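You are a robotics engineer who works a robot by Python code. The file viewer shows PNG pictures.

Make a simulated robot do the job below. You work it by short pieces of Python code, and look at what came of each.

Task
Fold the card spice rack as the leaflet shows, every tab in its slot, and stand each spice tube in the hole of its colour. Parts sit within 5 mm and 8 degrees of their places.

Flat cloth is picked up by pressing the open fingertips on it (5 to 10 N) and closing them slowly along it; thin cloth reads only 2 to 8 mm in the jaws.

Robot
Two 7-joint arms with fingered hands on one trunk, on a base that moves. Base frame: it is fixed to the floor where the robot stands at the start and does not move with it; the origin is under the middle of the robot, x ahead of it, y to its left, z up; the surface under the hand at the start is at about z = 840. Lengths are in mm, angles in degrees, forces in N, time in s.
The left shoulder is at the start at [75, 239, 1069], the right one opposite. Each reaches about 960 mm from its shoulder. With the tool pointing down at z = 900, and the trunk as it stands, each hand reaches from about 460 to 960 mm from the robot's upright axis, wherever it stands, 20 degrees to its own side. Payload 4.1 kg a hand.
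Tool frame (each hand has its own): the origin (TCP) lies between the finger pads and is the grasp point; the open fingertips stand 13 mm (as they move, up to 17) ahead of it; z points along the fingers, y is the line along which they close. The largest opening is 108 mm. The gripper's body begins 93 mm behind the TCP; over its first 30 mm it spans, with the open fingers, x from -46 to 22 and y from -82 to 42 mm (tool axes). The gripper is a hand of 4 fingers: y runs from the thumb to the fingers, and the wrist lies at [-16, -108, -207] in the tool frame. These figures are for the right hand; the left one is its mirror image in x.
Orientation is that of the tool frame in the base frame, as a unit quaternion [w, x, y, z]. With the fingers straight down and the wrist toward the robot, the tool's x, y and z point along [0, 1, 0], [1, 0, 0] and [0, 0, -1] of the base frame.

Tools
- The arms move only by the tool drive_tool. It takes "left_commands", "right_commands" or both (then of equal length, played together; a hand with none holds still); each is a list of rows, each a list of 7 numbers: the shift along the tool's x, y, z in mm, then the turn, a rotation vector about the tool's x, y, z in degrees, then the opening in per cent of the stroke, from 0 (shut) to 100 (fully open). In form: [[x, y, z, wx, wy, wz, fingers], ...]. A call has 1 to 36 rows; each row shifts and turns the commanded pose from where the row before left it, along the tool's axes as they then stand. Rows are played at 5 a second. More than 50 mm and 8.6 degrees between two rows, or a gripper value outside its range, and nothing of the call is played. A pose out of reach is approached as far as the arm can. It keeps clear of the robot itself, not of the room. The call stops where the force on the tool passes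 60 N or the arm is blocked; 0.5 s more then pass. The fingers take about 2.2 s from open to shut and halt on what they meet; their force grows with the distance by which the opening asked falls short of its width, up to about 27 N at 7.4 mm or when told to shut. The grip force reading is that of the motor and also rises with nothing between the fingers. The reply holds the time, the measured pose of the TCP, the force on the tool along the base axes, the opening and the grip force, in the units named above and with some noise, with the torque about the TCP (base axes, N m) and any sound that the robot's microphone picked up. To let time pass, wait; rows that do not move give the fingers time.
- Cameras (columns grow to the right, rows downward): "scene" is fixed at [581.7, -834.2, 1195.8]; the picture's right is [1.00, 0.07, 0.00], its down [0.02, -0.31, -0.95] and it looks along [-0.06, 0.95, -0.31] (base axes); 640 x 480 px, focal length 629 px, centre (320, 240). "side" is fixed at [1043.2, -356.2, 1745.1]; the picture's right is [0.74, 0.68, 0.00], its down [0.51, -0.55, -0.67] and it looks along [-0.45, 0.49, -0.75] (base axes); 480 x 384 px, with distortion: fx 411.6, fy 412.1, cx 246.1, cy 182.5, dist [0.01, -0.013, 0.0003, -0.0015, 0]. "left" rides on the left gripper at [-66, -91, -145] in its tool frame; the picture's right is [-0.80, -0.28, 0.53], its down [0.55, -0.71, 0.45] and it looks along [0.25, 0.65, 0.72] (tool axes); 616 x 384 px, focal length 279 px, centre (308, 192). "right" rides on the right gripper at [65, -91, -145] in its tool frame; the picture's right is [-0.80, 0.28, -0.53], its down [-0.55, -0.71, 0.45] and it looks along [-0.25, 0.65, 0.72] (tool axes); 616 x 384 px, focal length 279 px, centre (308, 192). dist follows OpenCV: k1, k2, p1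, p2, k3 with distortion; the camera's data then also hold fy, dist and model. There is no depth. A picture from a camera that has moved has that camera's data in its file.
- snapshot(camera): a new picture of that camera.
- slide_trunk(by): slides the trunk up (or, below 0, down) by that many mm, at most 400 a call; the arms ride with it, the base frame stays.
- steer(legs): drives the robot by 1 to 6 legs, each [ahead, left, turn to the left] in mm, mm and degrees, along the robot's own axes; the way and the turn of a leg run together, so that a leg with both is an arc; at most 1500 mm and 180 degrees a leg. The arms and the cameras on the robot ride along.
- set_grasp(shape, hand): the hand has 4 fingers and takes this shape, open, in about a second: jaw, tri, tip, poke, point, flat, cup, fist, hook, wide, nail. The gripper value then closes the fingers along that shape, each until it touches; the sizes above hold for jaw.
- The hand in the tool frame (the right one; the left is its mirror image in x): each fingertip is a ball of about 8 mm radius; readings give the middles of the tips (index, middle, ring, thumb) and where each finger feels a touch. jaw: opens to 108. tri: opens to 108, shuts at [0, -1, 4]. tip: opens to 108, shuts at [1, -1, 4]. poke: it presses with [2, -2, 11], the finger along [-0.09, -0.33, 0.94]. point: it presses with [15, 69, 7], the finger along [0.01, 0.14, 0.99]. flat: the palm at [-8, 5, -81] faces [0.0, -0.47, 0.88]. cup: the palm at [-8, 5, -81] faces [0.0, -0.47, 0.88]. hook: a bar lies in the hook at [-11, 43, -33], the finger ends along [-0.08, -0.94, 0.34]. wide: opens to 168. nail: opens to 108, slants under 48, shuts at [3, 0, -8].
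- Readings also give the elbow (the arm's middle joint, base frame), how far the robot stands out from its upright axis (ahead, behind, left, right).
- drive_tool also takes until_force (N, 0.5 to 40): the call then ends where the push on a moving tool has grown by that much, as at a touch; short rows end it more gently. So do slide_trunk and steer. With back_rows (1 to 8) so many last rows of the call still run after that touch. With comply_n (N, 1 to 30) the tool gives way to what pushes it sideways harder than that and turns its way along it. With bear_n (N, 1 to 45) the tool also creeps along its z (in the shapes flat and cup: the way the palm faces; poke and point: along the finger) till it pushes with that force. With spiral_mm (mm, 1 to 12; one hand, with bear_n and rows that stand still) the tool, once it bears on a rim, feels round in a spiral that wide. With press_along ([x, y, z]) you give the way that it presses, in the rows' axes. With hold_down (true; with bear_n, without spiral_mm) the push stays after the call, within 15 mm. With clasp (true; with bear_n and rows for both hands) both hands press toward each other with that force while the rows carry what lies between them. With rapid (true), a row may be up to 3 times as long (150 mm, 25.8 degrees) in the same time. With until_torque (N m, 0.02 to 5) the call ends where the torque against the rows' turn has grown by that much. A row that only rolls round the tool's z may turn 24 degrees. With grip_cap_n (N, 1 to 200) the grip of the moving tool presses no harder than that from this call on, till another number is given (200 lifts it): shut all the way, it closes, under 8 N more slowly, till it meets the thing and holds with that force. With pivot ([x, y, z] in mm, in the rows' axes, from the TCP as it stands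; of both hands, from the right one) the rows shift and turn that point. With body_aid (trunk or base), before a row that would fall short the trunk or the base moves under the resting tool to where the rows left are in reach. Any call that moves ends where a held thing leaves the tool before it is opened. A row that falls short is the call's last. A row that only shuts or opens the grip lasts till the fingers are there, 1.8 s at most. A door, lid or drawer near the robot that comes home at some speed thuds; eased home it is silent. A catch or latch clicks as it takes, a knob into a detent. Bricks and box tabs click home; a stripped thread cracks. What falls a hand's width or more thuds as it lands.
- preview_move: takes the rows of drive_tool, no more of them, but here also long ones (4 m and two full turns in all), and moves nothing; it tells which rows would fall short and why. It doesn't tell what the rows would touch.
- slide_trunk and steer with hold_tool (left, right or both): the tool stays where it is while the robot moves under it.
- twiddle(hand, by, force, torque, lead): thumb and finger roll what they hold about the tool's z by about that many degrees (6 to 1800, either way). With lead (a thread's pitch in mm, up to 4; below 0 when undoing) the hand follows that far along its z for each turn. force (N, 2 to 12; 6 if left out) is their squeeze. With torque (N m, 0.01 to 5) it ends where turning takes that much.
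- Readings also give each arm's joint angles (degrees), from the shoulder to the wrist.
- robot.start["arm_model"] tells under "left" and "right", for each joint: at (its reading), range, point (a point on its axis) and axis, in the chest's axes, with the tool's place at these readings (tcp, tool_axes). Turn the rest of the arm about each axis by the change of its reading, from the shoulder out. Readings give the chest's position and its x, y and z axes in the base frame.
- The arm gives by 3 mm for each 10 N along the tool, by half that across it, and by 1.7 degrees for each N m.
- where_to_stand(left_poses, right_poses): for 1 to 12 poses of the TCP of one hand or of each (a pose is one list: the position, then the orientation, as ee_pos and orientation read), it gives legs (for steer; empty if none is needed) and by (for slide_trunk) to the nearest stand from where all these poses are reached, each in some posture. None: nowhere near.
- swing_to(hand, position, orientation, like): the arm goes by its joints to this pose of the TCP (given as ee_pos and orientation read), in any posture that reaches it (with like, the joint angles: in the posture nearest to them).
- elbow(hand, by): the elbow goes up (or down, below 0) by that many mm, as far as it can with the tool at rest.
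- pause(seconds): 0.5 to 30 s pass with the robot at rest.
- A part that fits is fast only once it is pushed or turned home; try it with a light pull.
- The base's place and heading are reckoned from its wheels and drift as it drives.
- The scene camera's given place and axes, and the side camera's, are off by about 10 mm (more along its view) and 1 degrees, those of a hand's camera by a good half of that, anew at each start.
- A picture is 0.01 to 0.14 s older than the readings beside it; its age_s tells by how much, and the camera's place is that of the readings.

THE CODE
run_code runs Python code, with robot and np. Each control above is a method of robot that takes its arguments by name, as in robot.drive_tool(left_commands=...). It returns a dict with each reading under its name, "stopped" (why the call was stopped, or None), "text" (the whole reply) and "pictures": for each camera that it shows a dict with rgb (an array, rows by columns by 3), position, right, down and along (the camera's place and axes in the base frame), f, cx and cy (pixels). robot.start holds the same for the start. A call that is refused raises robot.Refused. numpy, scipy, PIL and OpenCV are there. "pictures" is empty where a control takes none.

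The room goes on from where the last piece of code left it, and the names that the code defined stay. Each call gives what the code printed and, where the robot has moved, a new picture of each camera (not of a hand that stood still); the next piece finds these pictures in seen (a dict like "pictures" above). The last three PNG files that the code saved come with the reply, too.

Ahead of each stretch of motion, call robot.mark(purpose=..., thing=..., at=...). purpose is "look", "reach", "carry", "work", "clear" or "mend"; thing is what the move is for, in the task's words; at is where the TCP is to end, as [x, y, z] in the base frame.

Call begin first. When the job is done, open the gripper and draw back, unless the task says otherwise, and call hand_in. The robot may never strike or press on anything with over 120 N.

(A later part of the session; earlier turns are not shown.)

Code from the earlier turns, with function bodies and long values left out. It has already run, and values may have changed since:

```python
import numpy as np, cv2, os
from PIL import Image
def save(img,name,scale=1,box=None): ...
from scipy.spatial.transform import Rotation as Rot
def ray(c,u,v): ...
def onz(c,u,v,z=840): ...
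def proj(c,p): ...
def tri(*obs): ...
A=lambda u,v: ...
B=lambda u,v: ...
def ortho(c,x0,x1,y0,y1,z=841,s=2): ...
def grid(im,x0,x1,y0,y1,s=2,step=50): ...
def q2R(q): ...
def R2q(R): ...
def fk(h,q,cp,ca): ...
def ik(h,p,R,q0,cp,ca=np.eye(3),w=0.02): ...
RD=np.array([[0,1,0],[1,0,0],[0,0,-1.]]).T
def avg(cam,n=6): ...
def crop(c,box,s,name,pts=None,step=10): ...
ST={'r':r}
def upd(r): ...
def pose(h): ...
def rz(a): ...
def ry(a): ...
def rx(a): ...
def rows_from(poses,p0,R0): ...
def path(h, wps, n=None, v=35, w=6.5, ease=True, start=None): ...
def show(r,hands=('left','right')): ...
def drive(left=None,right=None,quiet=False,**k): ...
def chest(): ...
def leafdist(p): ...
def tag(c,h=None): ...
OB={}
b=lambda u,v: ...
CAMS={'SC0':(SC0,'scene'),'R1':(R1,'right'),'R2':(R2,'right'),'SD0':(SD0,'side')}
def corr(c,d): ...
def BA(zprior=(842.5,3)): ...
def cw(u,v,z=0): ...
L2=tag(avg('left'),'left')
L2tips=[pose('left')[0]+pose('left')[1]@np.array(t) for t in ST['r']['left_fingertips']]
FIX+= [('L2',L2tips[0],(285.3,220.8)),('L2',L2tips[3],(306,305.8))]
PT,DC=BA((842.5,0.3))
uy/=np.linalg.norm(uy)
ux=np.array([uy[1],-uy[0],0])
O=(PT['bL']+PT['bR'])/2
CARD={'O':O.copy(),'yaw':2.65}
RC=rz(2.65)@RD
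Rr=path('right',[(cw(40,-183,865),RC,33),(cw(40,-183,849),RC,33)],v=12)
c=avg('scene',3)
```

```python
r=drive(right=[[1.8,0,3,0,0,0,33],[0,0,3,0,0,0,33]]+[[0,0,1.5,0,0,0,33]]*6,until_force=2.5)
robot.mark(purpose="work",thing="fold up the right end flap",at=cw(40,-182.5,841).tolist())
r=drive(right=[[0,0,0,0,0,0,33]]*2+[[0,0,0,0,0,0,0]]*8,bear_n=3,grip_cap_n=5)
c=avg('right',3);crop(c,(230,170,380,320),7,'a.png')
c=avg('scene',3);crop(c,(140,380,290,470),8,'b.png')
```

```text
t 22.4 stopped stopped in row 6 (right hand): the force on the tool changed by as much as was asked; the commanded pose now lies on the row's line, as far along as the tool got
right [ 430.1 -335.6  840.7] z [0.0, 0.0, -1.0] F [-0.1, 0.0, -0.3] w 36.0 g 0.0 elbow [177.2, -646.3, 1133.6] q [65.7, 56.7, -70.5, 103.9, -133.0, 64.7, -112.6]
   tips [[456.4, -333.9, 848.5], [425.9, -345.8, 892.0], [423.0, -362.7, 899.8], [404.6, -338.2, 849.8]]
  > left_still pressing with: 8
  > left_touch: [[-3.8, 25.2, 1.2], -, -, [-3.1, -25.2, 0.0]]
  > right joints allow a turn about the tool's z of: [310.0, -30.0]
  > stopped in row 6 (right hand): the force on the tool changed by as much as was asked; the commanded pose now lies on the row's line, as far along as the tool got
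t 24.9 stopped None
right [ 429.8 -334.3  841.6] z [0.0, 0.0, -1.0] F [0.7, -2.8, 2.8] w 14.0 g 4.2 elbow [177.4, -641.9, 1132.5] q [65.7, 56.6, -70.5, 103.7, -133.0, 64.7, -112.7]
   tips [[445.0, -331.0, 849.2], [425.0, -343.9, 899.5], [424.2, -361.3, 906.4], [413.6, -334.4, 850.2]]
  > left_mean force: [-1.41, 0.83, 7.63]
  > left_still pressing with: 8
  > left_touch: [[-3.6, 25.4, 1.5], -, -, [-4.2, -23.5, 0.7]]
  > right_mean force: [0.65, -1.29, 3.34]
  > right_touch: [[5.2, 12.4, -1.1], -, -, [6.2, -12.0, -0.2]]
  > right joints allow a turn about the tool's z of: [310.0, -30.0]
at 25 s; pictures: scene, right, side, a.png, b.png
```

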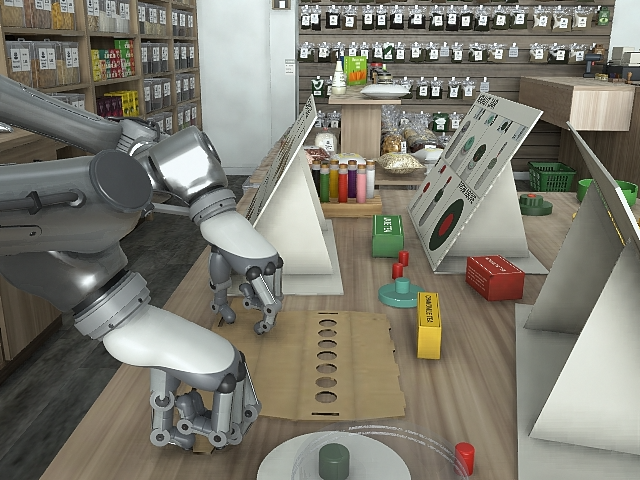

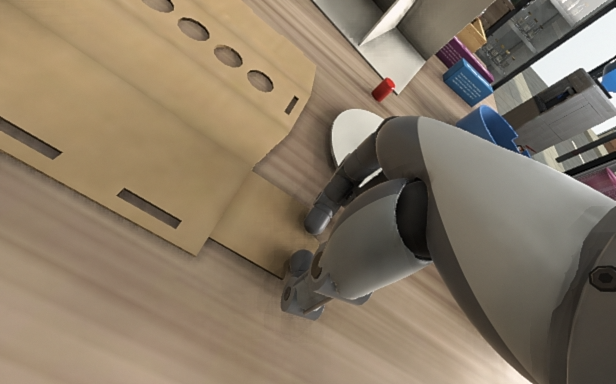

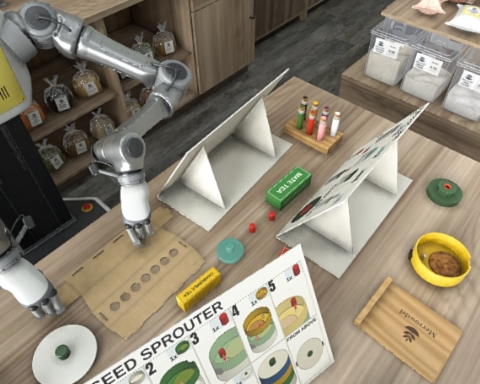

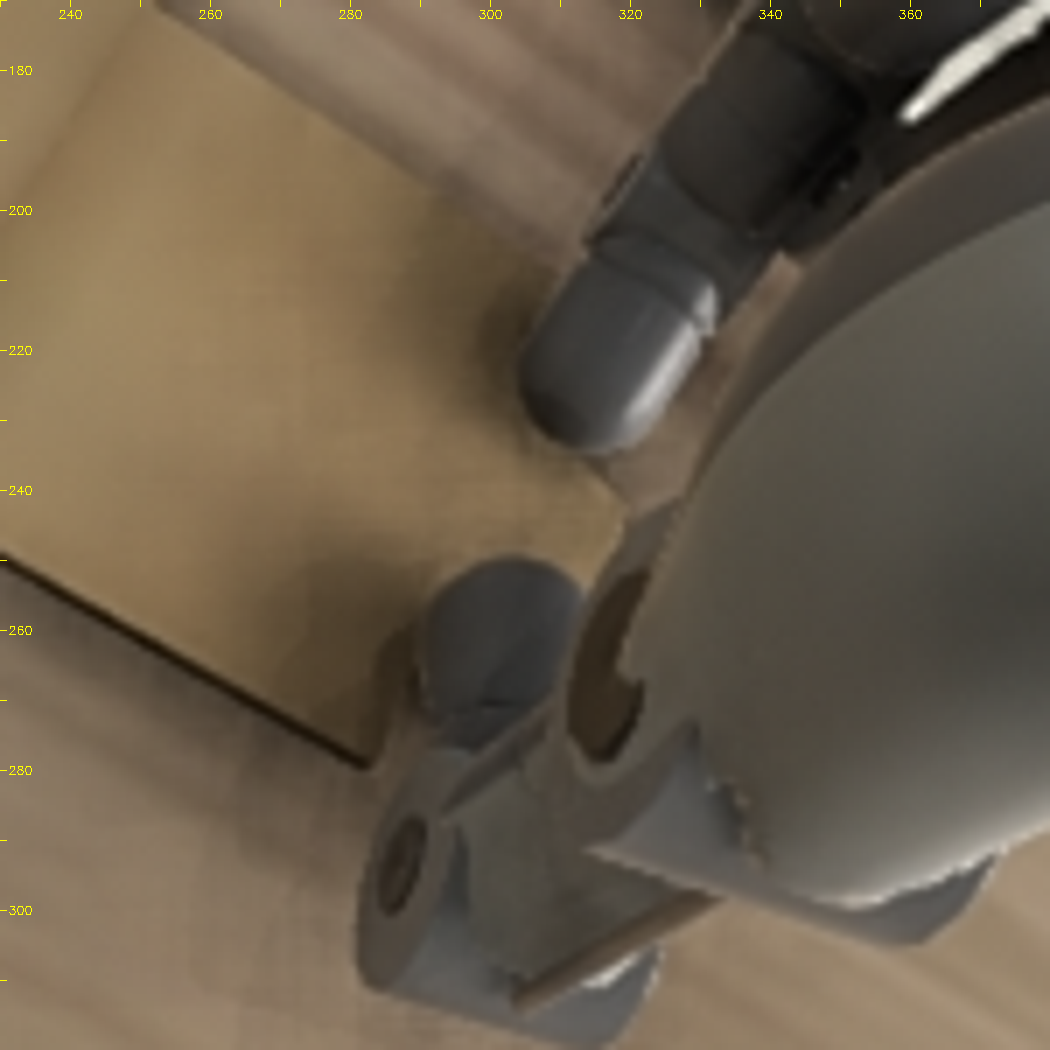

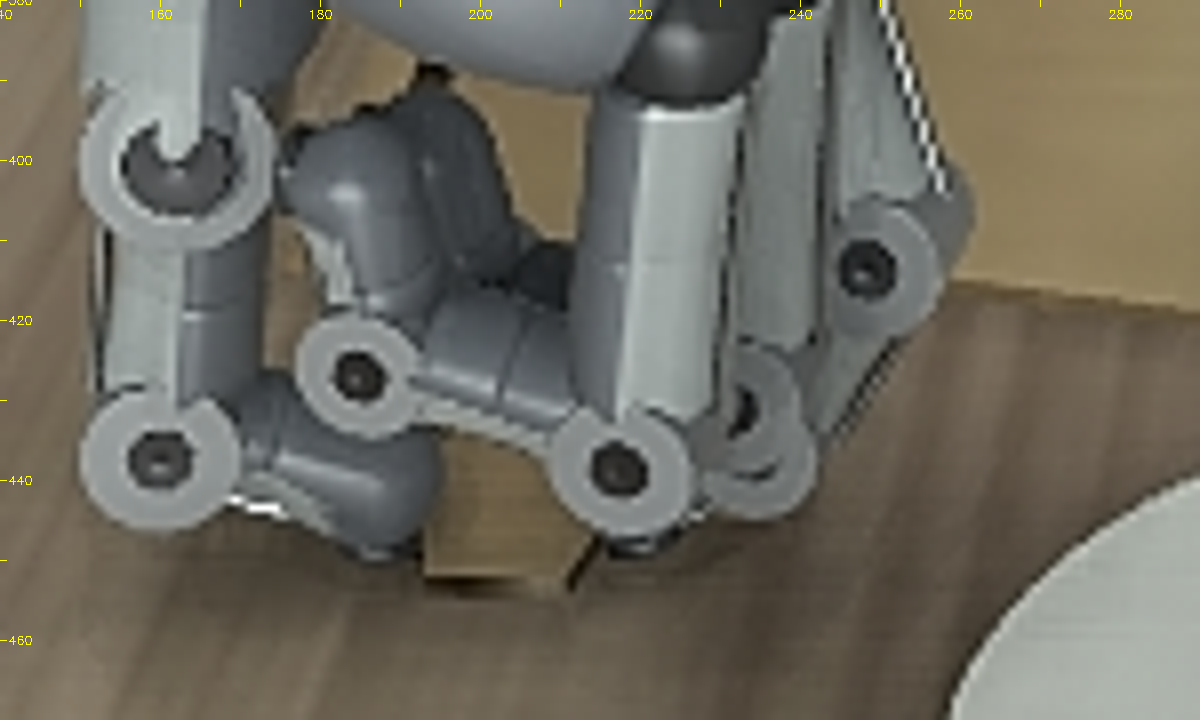

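```python
def arc_rows(r0,a0,a1,n,sgn,g):
    rows=[];A=np.radians(np.linspace(a0,a1,n+1))
    for a,b in zip(A[:-1],A[1:]):
        rows.append([sgn*r0*(np.cos(a)-np.cos(b)),0,-r0*(np.sin(b)-np.sin(a)),0,0,0,g])
    return rows
r=drive(right=arc_rows(53,0,30,7,1,0)+[[0]*7]*2)
c=avg('right',3);crop(c,(200,150,380,340),6,'a.png')
c=avg('scene',3);crop(c,(140,360,290,470),8,'b.png')
```

```text
t 27.2 stopped stopped in row 9 (right hand): the held thing left the tool; the commanded pose is now the measured one
right [ 430.  -327.1  867.1] z [0.0, 0.0, -1.0] F [0.0, 0.6, -0.5] w 0.4 g 0.2 elbow [181.1, -642.6, 1147.5] q [68.0, 56.9, -69.6, 104.9, -130.6, 67.0, -112.8]
   tips [[439.9, -323.8, 873.9], [425.2, -335.5, 918.7], [422.9, -354.6, 927.0], [420.4, -326.0, 874.8]]
  > left_mean force: [-0.55, 0.38, 6.86]
  > left_still pressing with: 8
  > left_touch: [[-3.5, 25.2, 0.8], -, -, [-4.5, -23.9, 0.0]]
  > right_mean force: [-0.04, 0.53, 0.74]
  > right joints allow a turn about the tool's z of: [310.0, -30.0]
  > stopped in row 9 (right hand): the held thing left the tool; the commanded pose is now the measured one
at 27 s; pictures: scene, right, side, a.png, b.png
```

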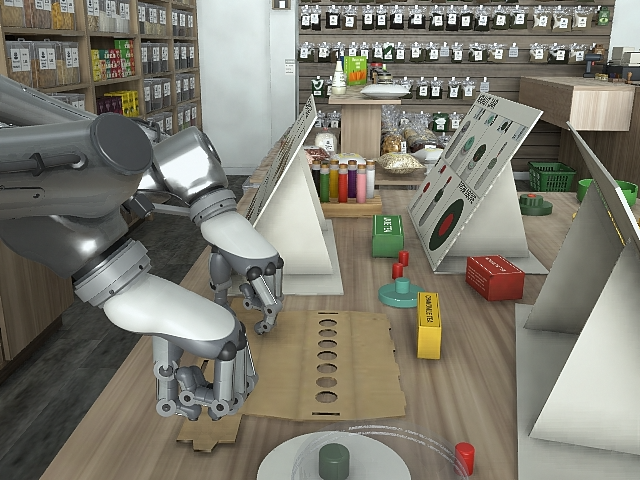

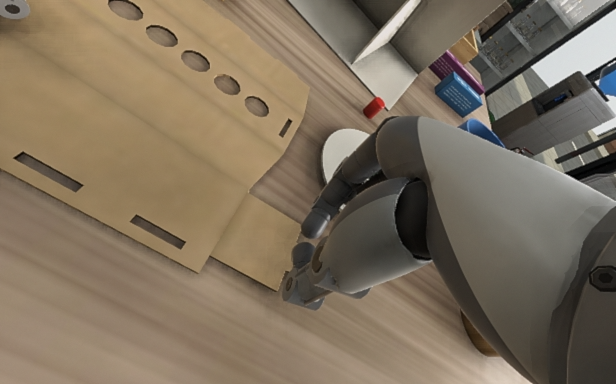

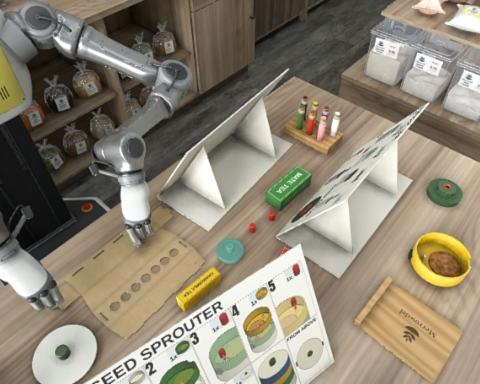

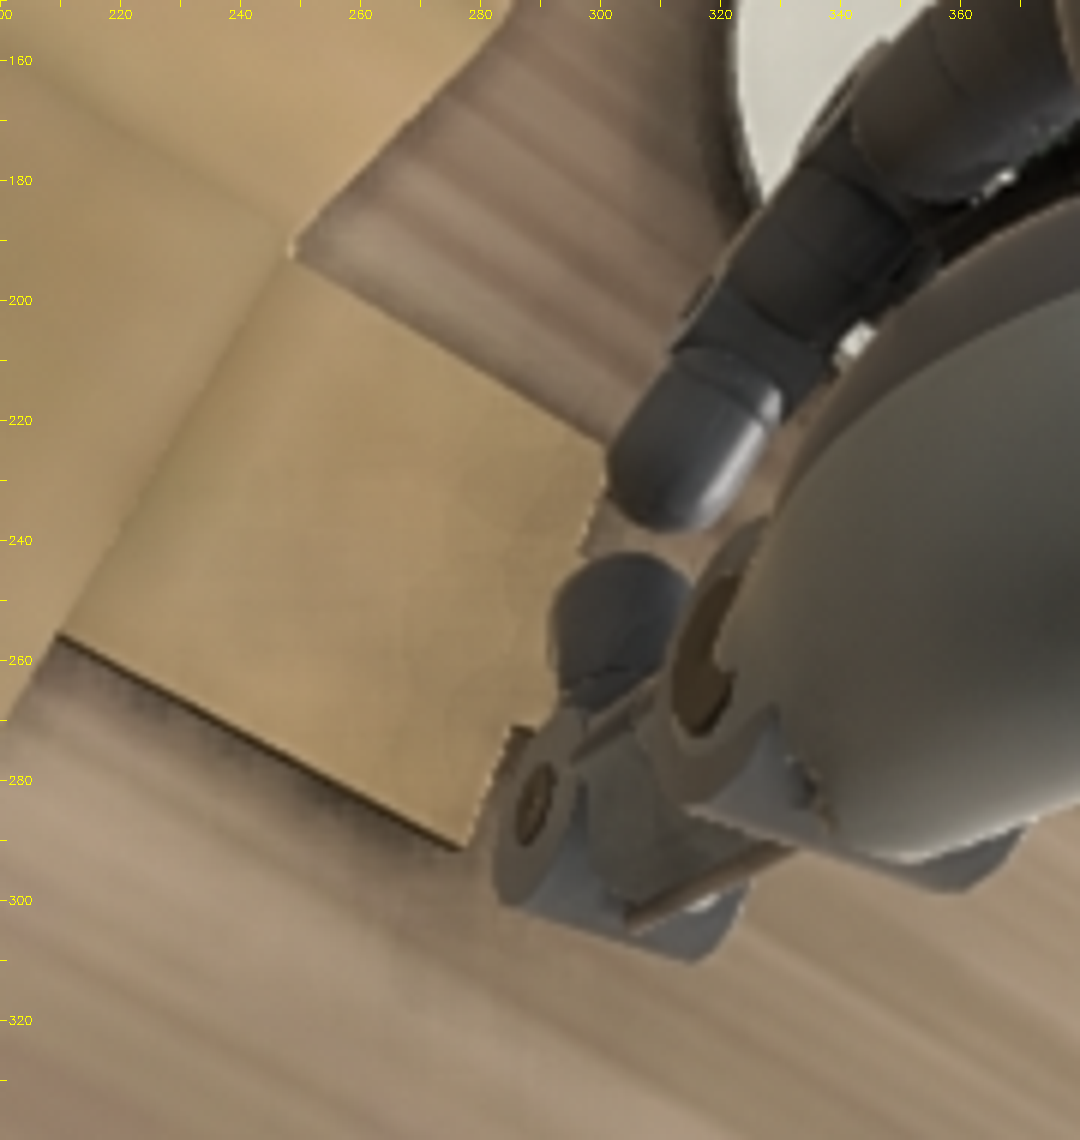

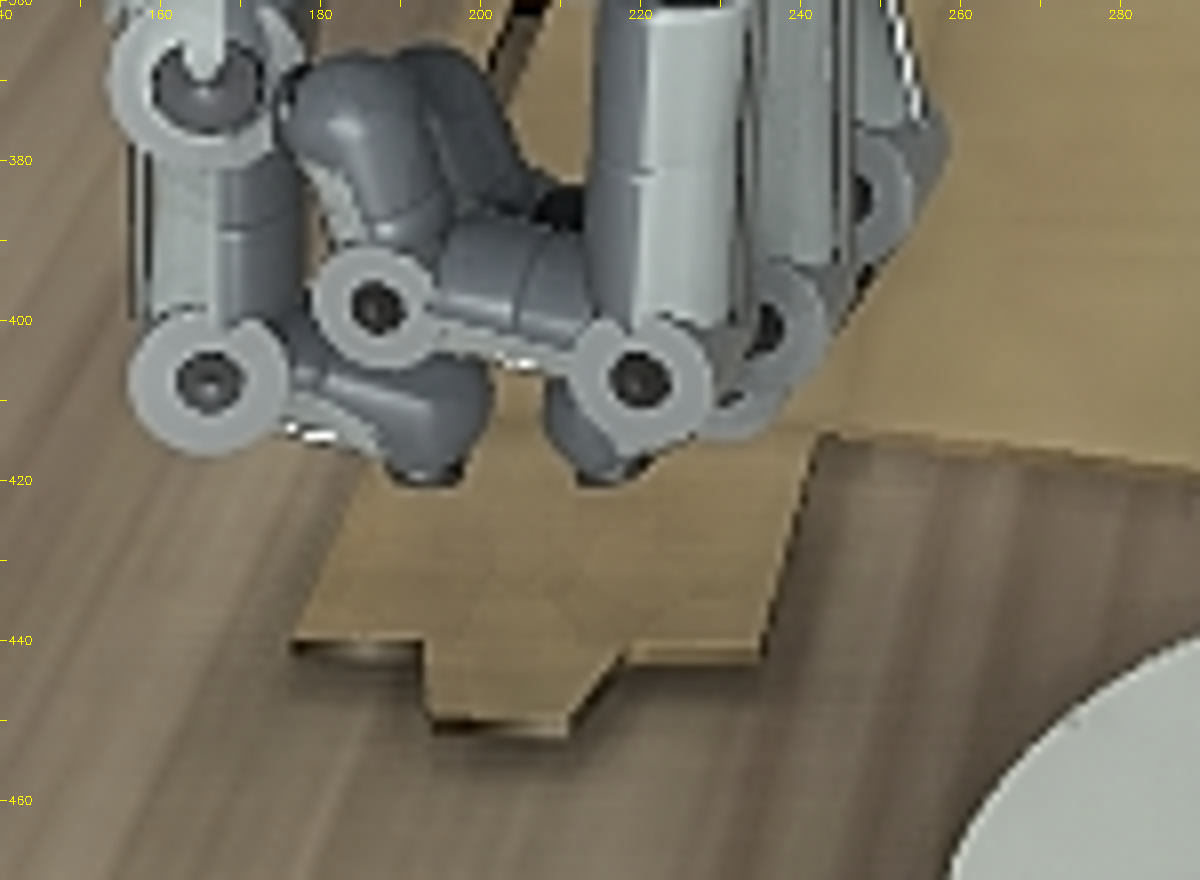

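```python
robot.mark(purpose="mend",thing="tab of the right end flap",at=cw(40,-183,841).tolist())
Rr=path('right',[(cw(40,-180,862),RC,34),(cw(40,-183.5,847),RC,34)],n=7)
r=drive(right=Rr)
r=drive(right=[[0,0,1.5,0,0,0,34]]*7,until_force=2,quiet=True); print(r['right_ee_pos'],r['stopped'])
r=drive(right=[[0,0,0,0,0,0,34]]*1+[[0,0,0,0,0,0,0]]*7,bear_n=2.5,grip_cap_n=7)
def about(p,R,c,axis,ang):
    Q=Rot.from_rotvec(np.radians(ang)*np.array(axis)).as_matrix(); return c+Q@(p-c),Q@R
UX=lambda: rz(CARD['yaw'])[:,0]
UY=lambda: rz(CARD['yaw'])[:,1]
p0,R0=pose('right')
poses=[(*about(p0,R0,cw(40,-124.7,842),UX(),-a),0) for a in np.linspace(0,48,12)[1:]]
Rr=rows_from(poses,p0,R0)
print(robot.preview_move(right_commands=Rr)['text'])
c=avg('scene',3);crop(c,(140,360,290,470),8,'b.png')
```

```text
t 29.6 stopped None
right [ 429.1 -336.8  846.6] z [-0.0, 0.01, -1.0] F [-0.2, -0.3, 0.4] w 35.9 g 0.1 elbow [176.1, -649.8, 1135.7] q [66.1, 57.2, -70.3, 104.1, -132.2, 64.9, -113.0]
   tips [[455.1, -335.1, 853.7], [426.1, -346.3, 897.9], [422.2, -364.5, 906.4], [401.8, -339.3, 855.5]]
  > left_still pressing with: 8
  > left_touch: [[-3.5, 23.8, 1.3], -, -, -]
  > right joints allow a turn about the tool's z of: [310.0, -30.0]
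[429.2, -335.3, 842.2] stopped in row 6 (right hand): the force on the tool changed by as much as was asked; the commanded pose now lies on the row's line, as far along as the tool got
t 34.6 stopped None
right [ 429.  -335.3  841.7] z [0.0, 0.0, -1.0] F [0.7, -1.6, 2.2] w 13.2 g 5.1 elbow [175.9, -648.5, 1135.5] q [65.6, 56.9, -70.5, 104.0, -133.0, 64.6, -112.7]
   tips [[444.4, -332.8, 849.6], [426.8, -344.0, 901.3], [423.9, -362.9, 909.2], [415.2, -335.7, 850.8]]
  > left_mean force: [-0.26, 0.23, 7.38]
  > left_still pressing with: 8
  > left_touch: [[-4.8, 18.9, -1.0], -, -, [-4.7, -18.2, -1.1]]
  > right_mean force: [0.22, -0.77, 2.12]
  > right_touch: [[3.9, 11.4, -0.3], -, -, [6.2, -11.1, 0.5]]
  > right joints allow a turn about the tool's z of: [310.0, -30.0]
every row is in reach
right fingertips at the last pose, as now bent (base frame): [[444.0, -308.0, 886.0], [423.0, -278.0, 929.0], [421.0, -284.0, 948.0], [414.0, -310.0, 888.0]]
at 35 s; pictures: scene, right, left, side, b.png
```

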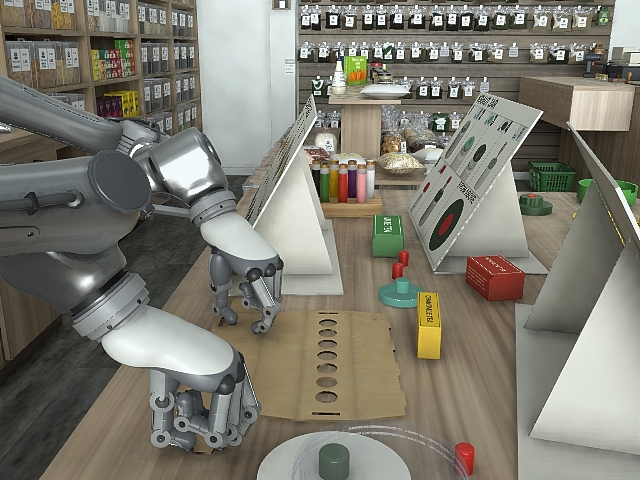

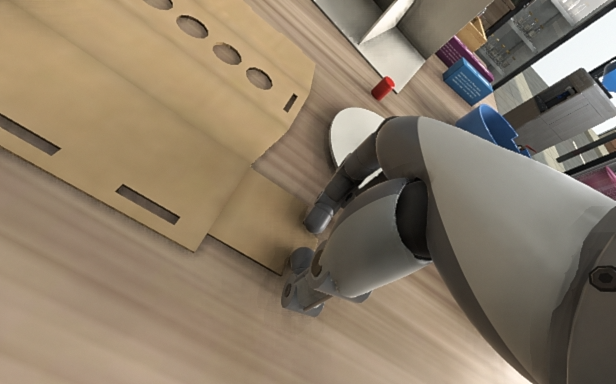

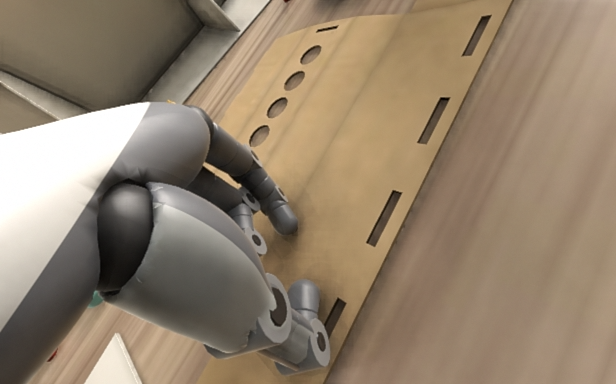

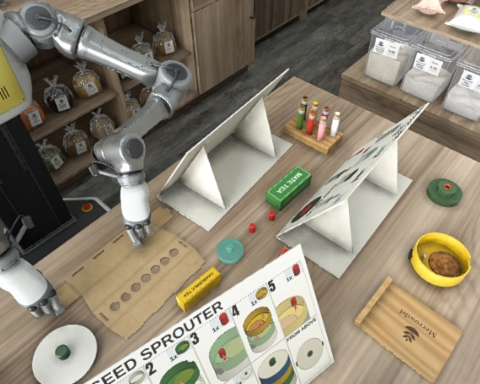

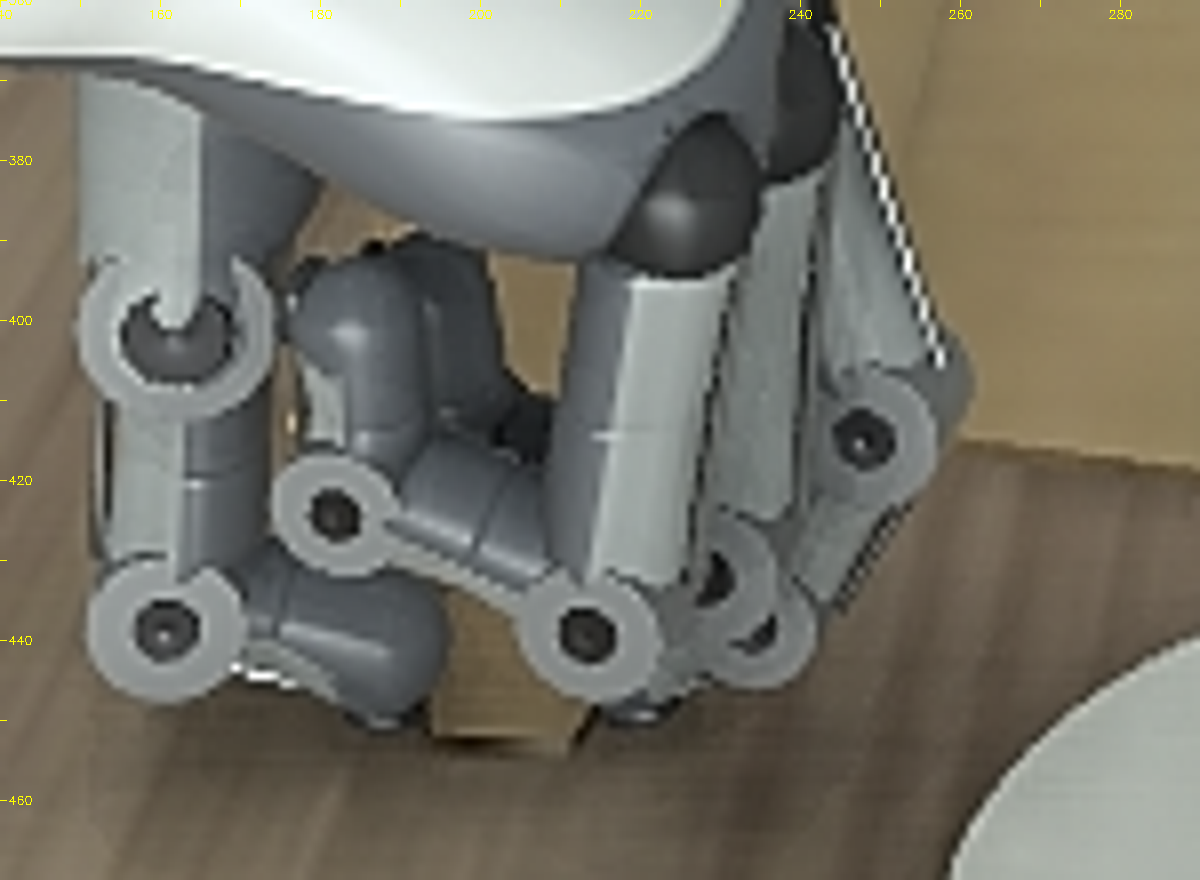

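```python
robot.mark(purpose="work",thing="fold up the right end flap",at=poses[-1][0].tolist())
r=drive(right=Rr[:4])
c=avg('scene',2);crop(c,(140,340,290,470),7,'a.png')
if r['right_width']>9 and not r['stopped']:
    r=drive(right=Rr[4:]+[[0]*7]*2)
    c=avg('scene',2);crop(c,(140,340,290,470),7,'b.png')
```

```text
t 35.9 stopped None
right [ 428.9 -333.5  856.7] z [0.02, -0.3, -0.95] F [0.4, -3.1, -0.5] w 12.7 g 7.2 elbow [213.5, -595.7, 1153.4] q [73.6, 49.5, -76.0, 103.7, -137.2, 82.5, -114.0]
   tips [[444.4, -329.1, 862.9], [425.8, -322.6, 920.6], [425.4, -338.3, 932.2], [415.1, -330.2, 865.5]]
  > left_still pressing with: 8
  > left_touch: [[-4.8, 19.9, -0.9], -, -, [-5.2, -19.3, -0.5]]
  > right_touch: [[5.3, 13.1, 1.2], -, -, [5.2, -8.6, -0.5]]
  > right joints allow a turn about the tool's z of: [300.0, -40.0]
t 38.2 stopped None
right [ 429.3 -317.3  882.7] z [0.03, -0.74, -0.67] F [0.1, -1.5, 0.9] w 11.7 g 3.3 elbow [266.7, -457.5, 1208.9] q [90.8, 31.6, -97.1, 93.9, -134.0, 100.3, -114.7]
   tips [[444.7, -310.3, 886.1], [425.3, -277.3, 930.6], [422.8, -283.8, 949.2], [415.4, -310.0, 888.3]]
  > left_mean force: [0.44, 0.7, 8.11]
  > left_still pressing with: 8
  > left_touch: [[-4.8, 21.5, -0.6], -, -, [-4.2, -21.4, -0.2]]
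  > right_mean force: [-0.32, -1.74, -0.19]
  > right_touch: [[5.8, 13.8, 1.3], -, -, [5.5, -8.9, -0.1]]
  > right joints allow a turn about the tool's z of: [50.0, -50.0]
at 38 s; pictures: scene, right, left, side, a.png, b.png
```

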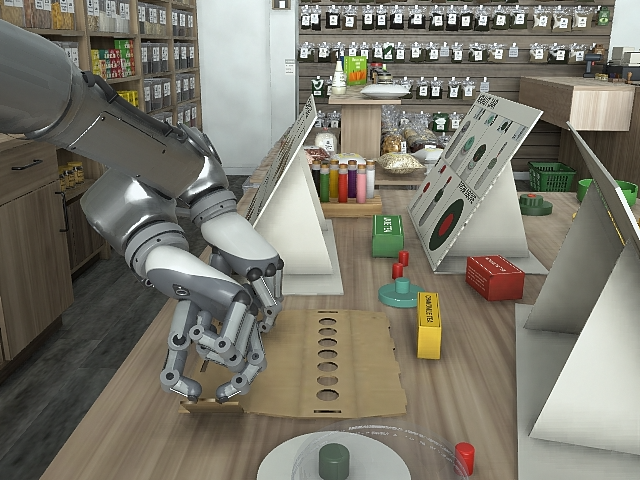

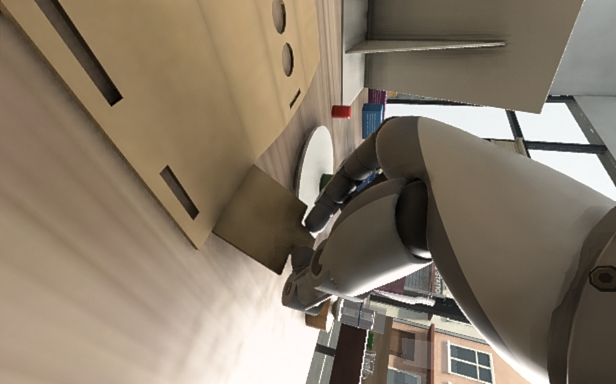

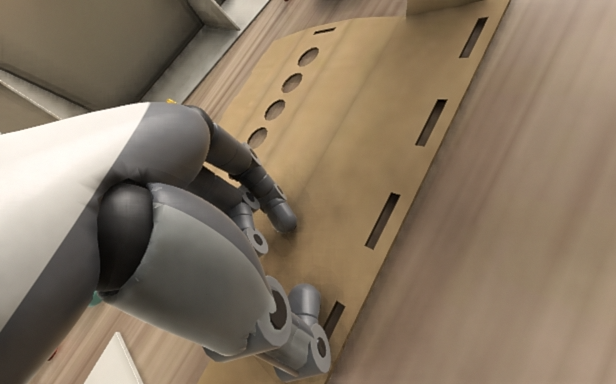

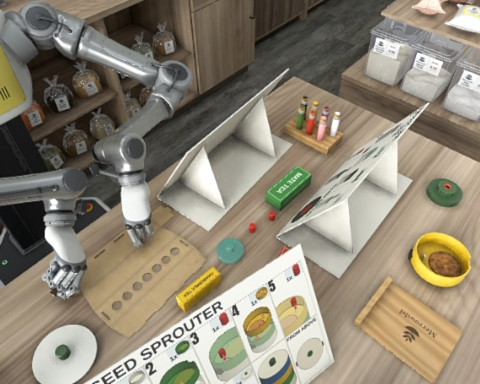

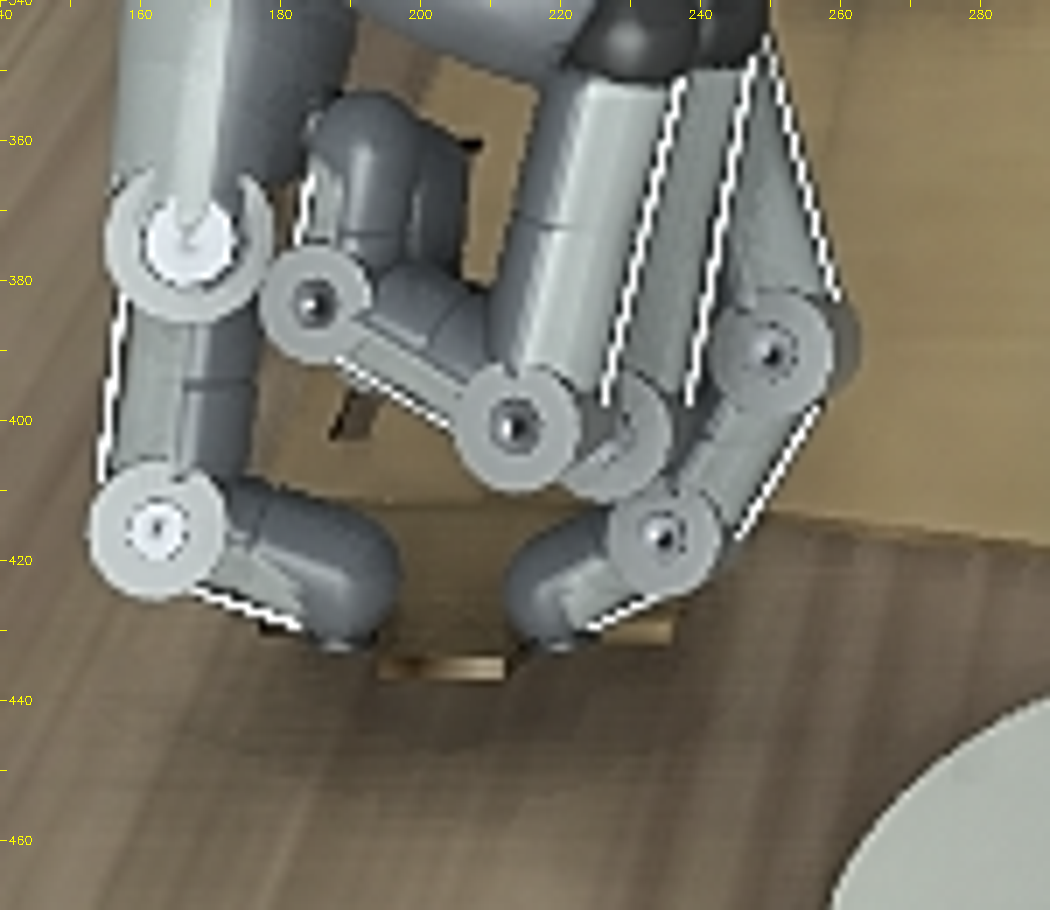

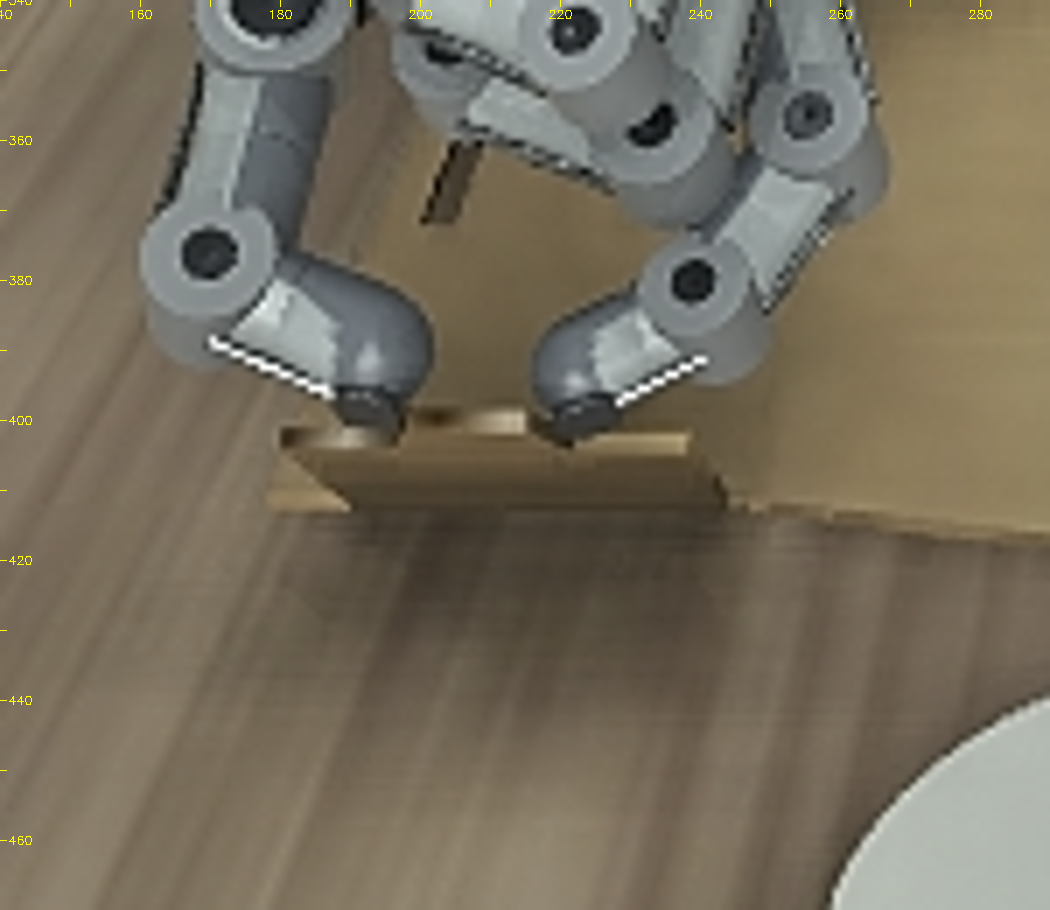

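```python
def C(cam,n=3):
    c=avg(cam,n); return corr(c,DC[cam])
def flap_pts(ang,side):
    tl=15 if side<0 else 7.5; w2=7.6 if side<0 else 7.8
    out=[(12.3,0),(12.3,50),(27.8,50),(40-w2,50+tl),(40+w2,50+tl),(52.2,50),(67.3,50),(67.3,0)]
    a=np.radians(ang)
    return np.array([cw(u,side*(124.7+r*np.cos(a)),842.7+r*np.sin(a)) for u,r in out])
def overlay(c,box,s,polys,name,cols=None):
    a=crop(c,box,s,None)
    for i,pl in enumerate(polys):
        uv=(proj(c,pl)-np.array(box[:2]))*s
        col=(cols or [(255,0,0),(0,255,0),(0,0,255),(255,0,255),(0,255,255)])[i%(len(cols) if cols else 5)]
        cv2.polylines(a,[np.round(uv*16).astype(np.int32)],False,col,1,cv2.LINE_AA,4)
    if name: Image.fromarray(a).save(name)
    return a
c=C('scene'); overlay(c,(150,360,270,460),9,[flap_pts(a,-1) for a in (40,50)],'a.png')
r=drive(right=[[0,0,0,0,0,0,38]]*4)
c=C('scene'); overlay(c,(150,360,270,460),9,[flap_pts(a,-1) for a in (10,20,30,40)],'b.png')
c=C('right'); overlay(c,(150,130,350,320),5,[flap_pts(a,-1) for a in (10,20,30,40)],'c.png')
```

```text
t 40.1 stopped None
right [ 428.7 -316.1  881.9] z [0.03, -0.74, -0.67] F [0.3, -0.2, -0.7] w 39.8 g 0.0 elbow [267.4, -457.5, 1210.1] q [90.8, 31.6, -97.1, 93.9, -134.0, 100.3, -114.7]
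   tips [[456.7, -309.0, 885.5], [423.7, -284.5, 922.1], [419.9, -290.3, 941.7], [399.8, -311.3, 889.0]]
  > left_mean force: [-0.86, 0.02, 7.84]
  > left_still pressing with: 8
  > left_touch: [[-5.0, 21.4, -1.4], -, -, [-4.0, -21.8, -0.6]]
  > right_mean force: [-0.07, -0.38, -0.07]
  > right joints allow a turn about the tool's z of: [50.0, -50.0]
at 40 s; pictures: scene, right, side, a.png, b.png, c.png
```

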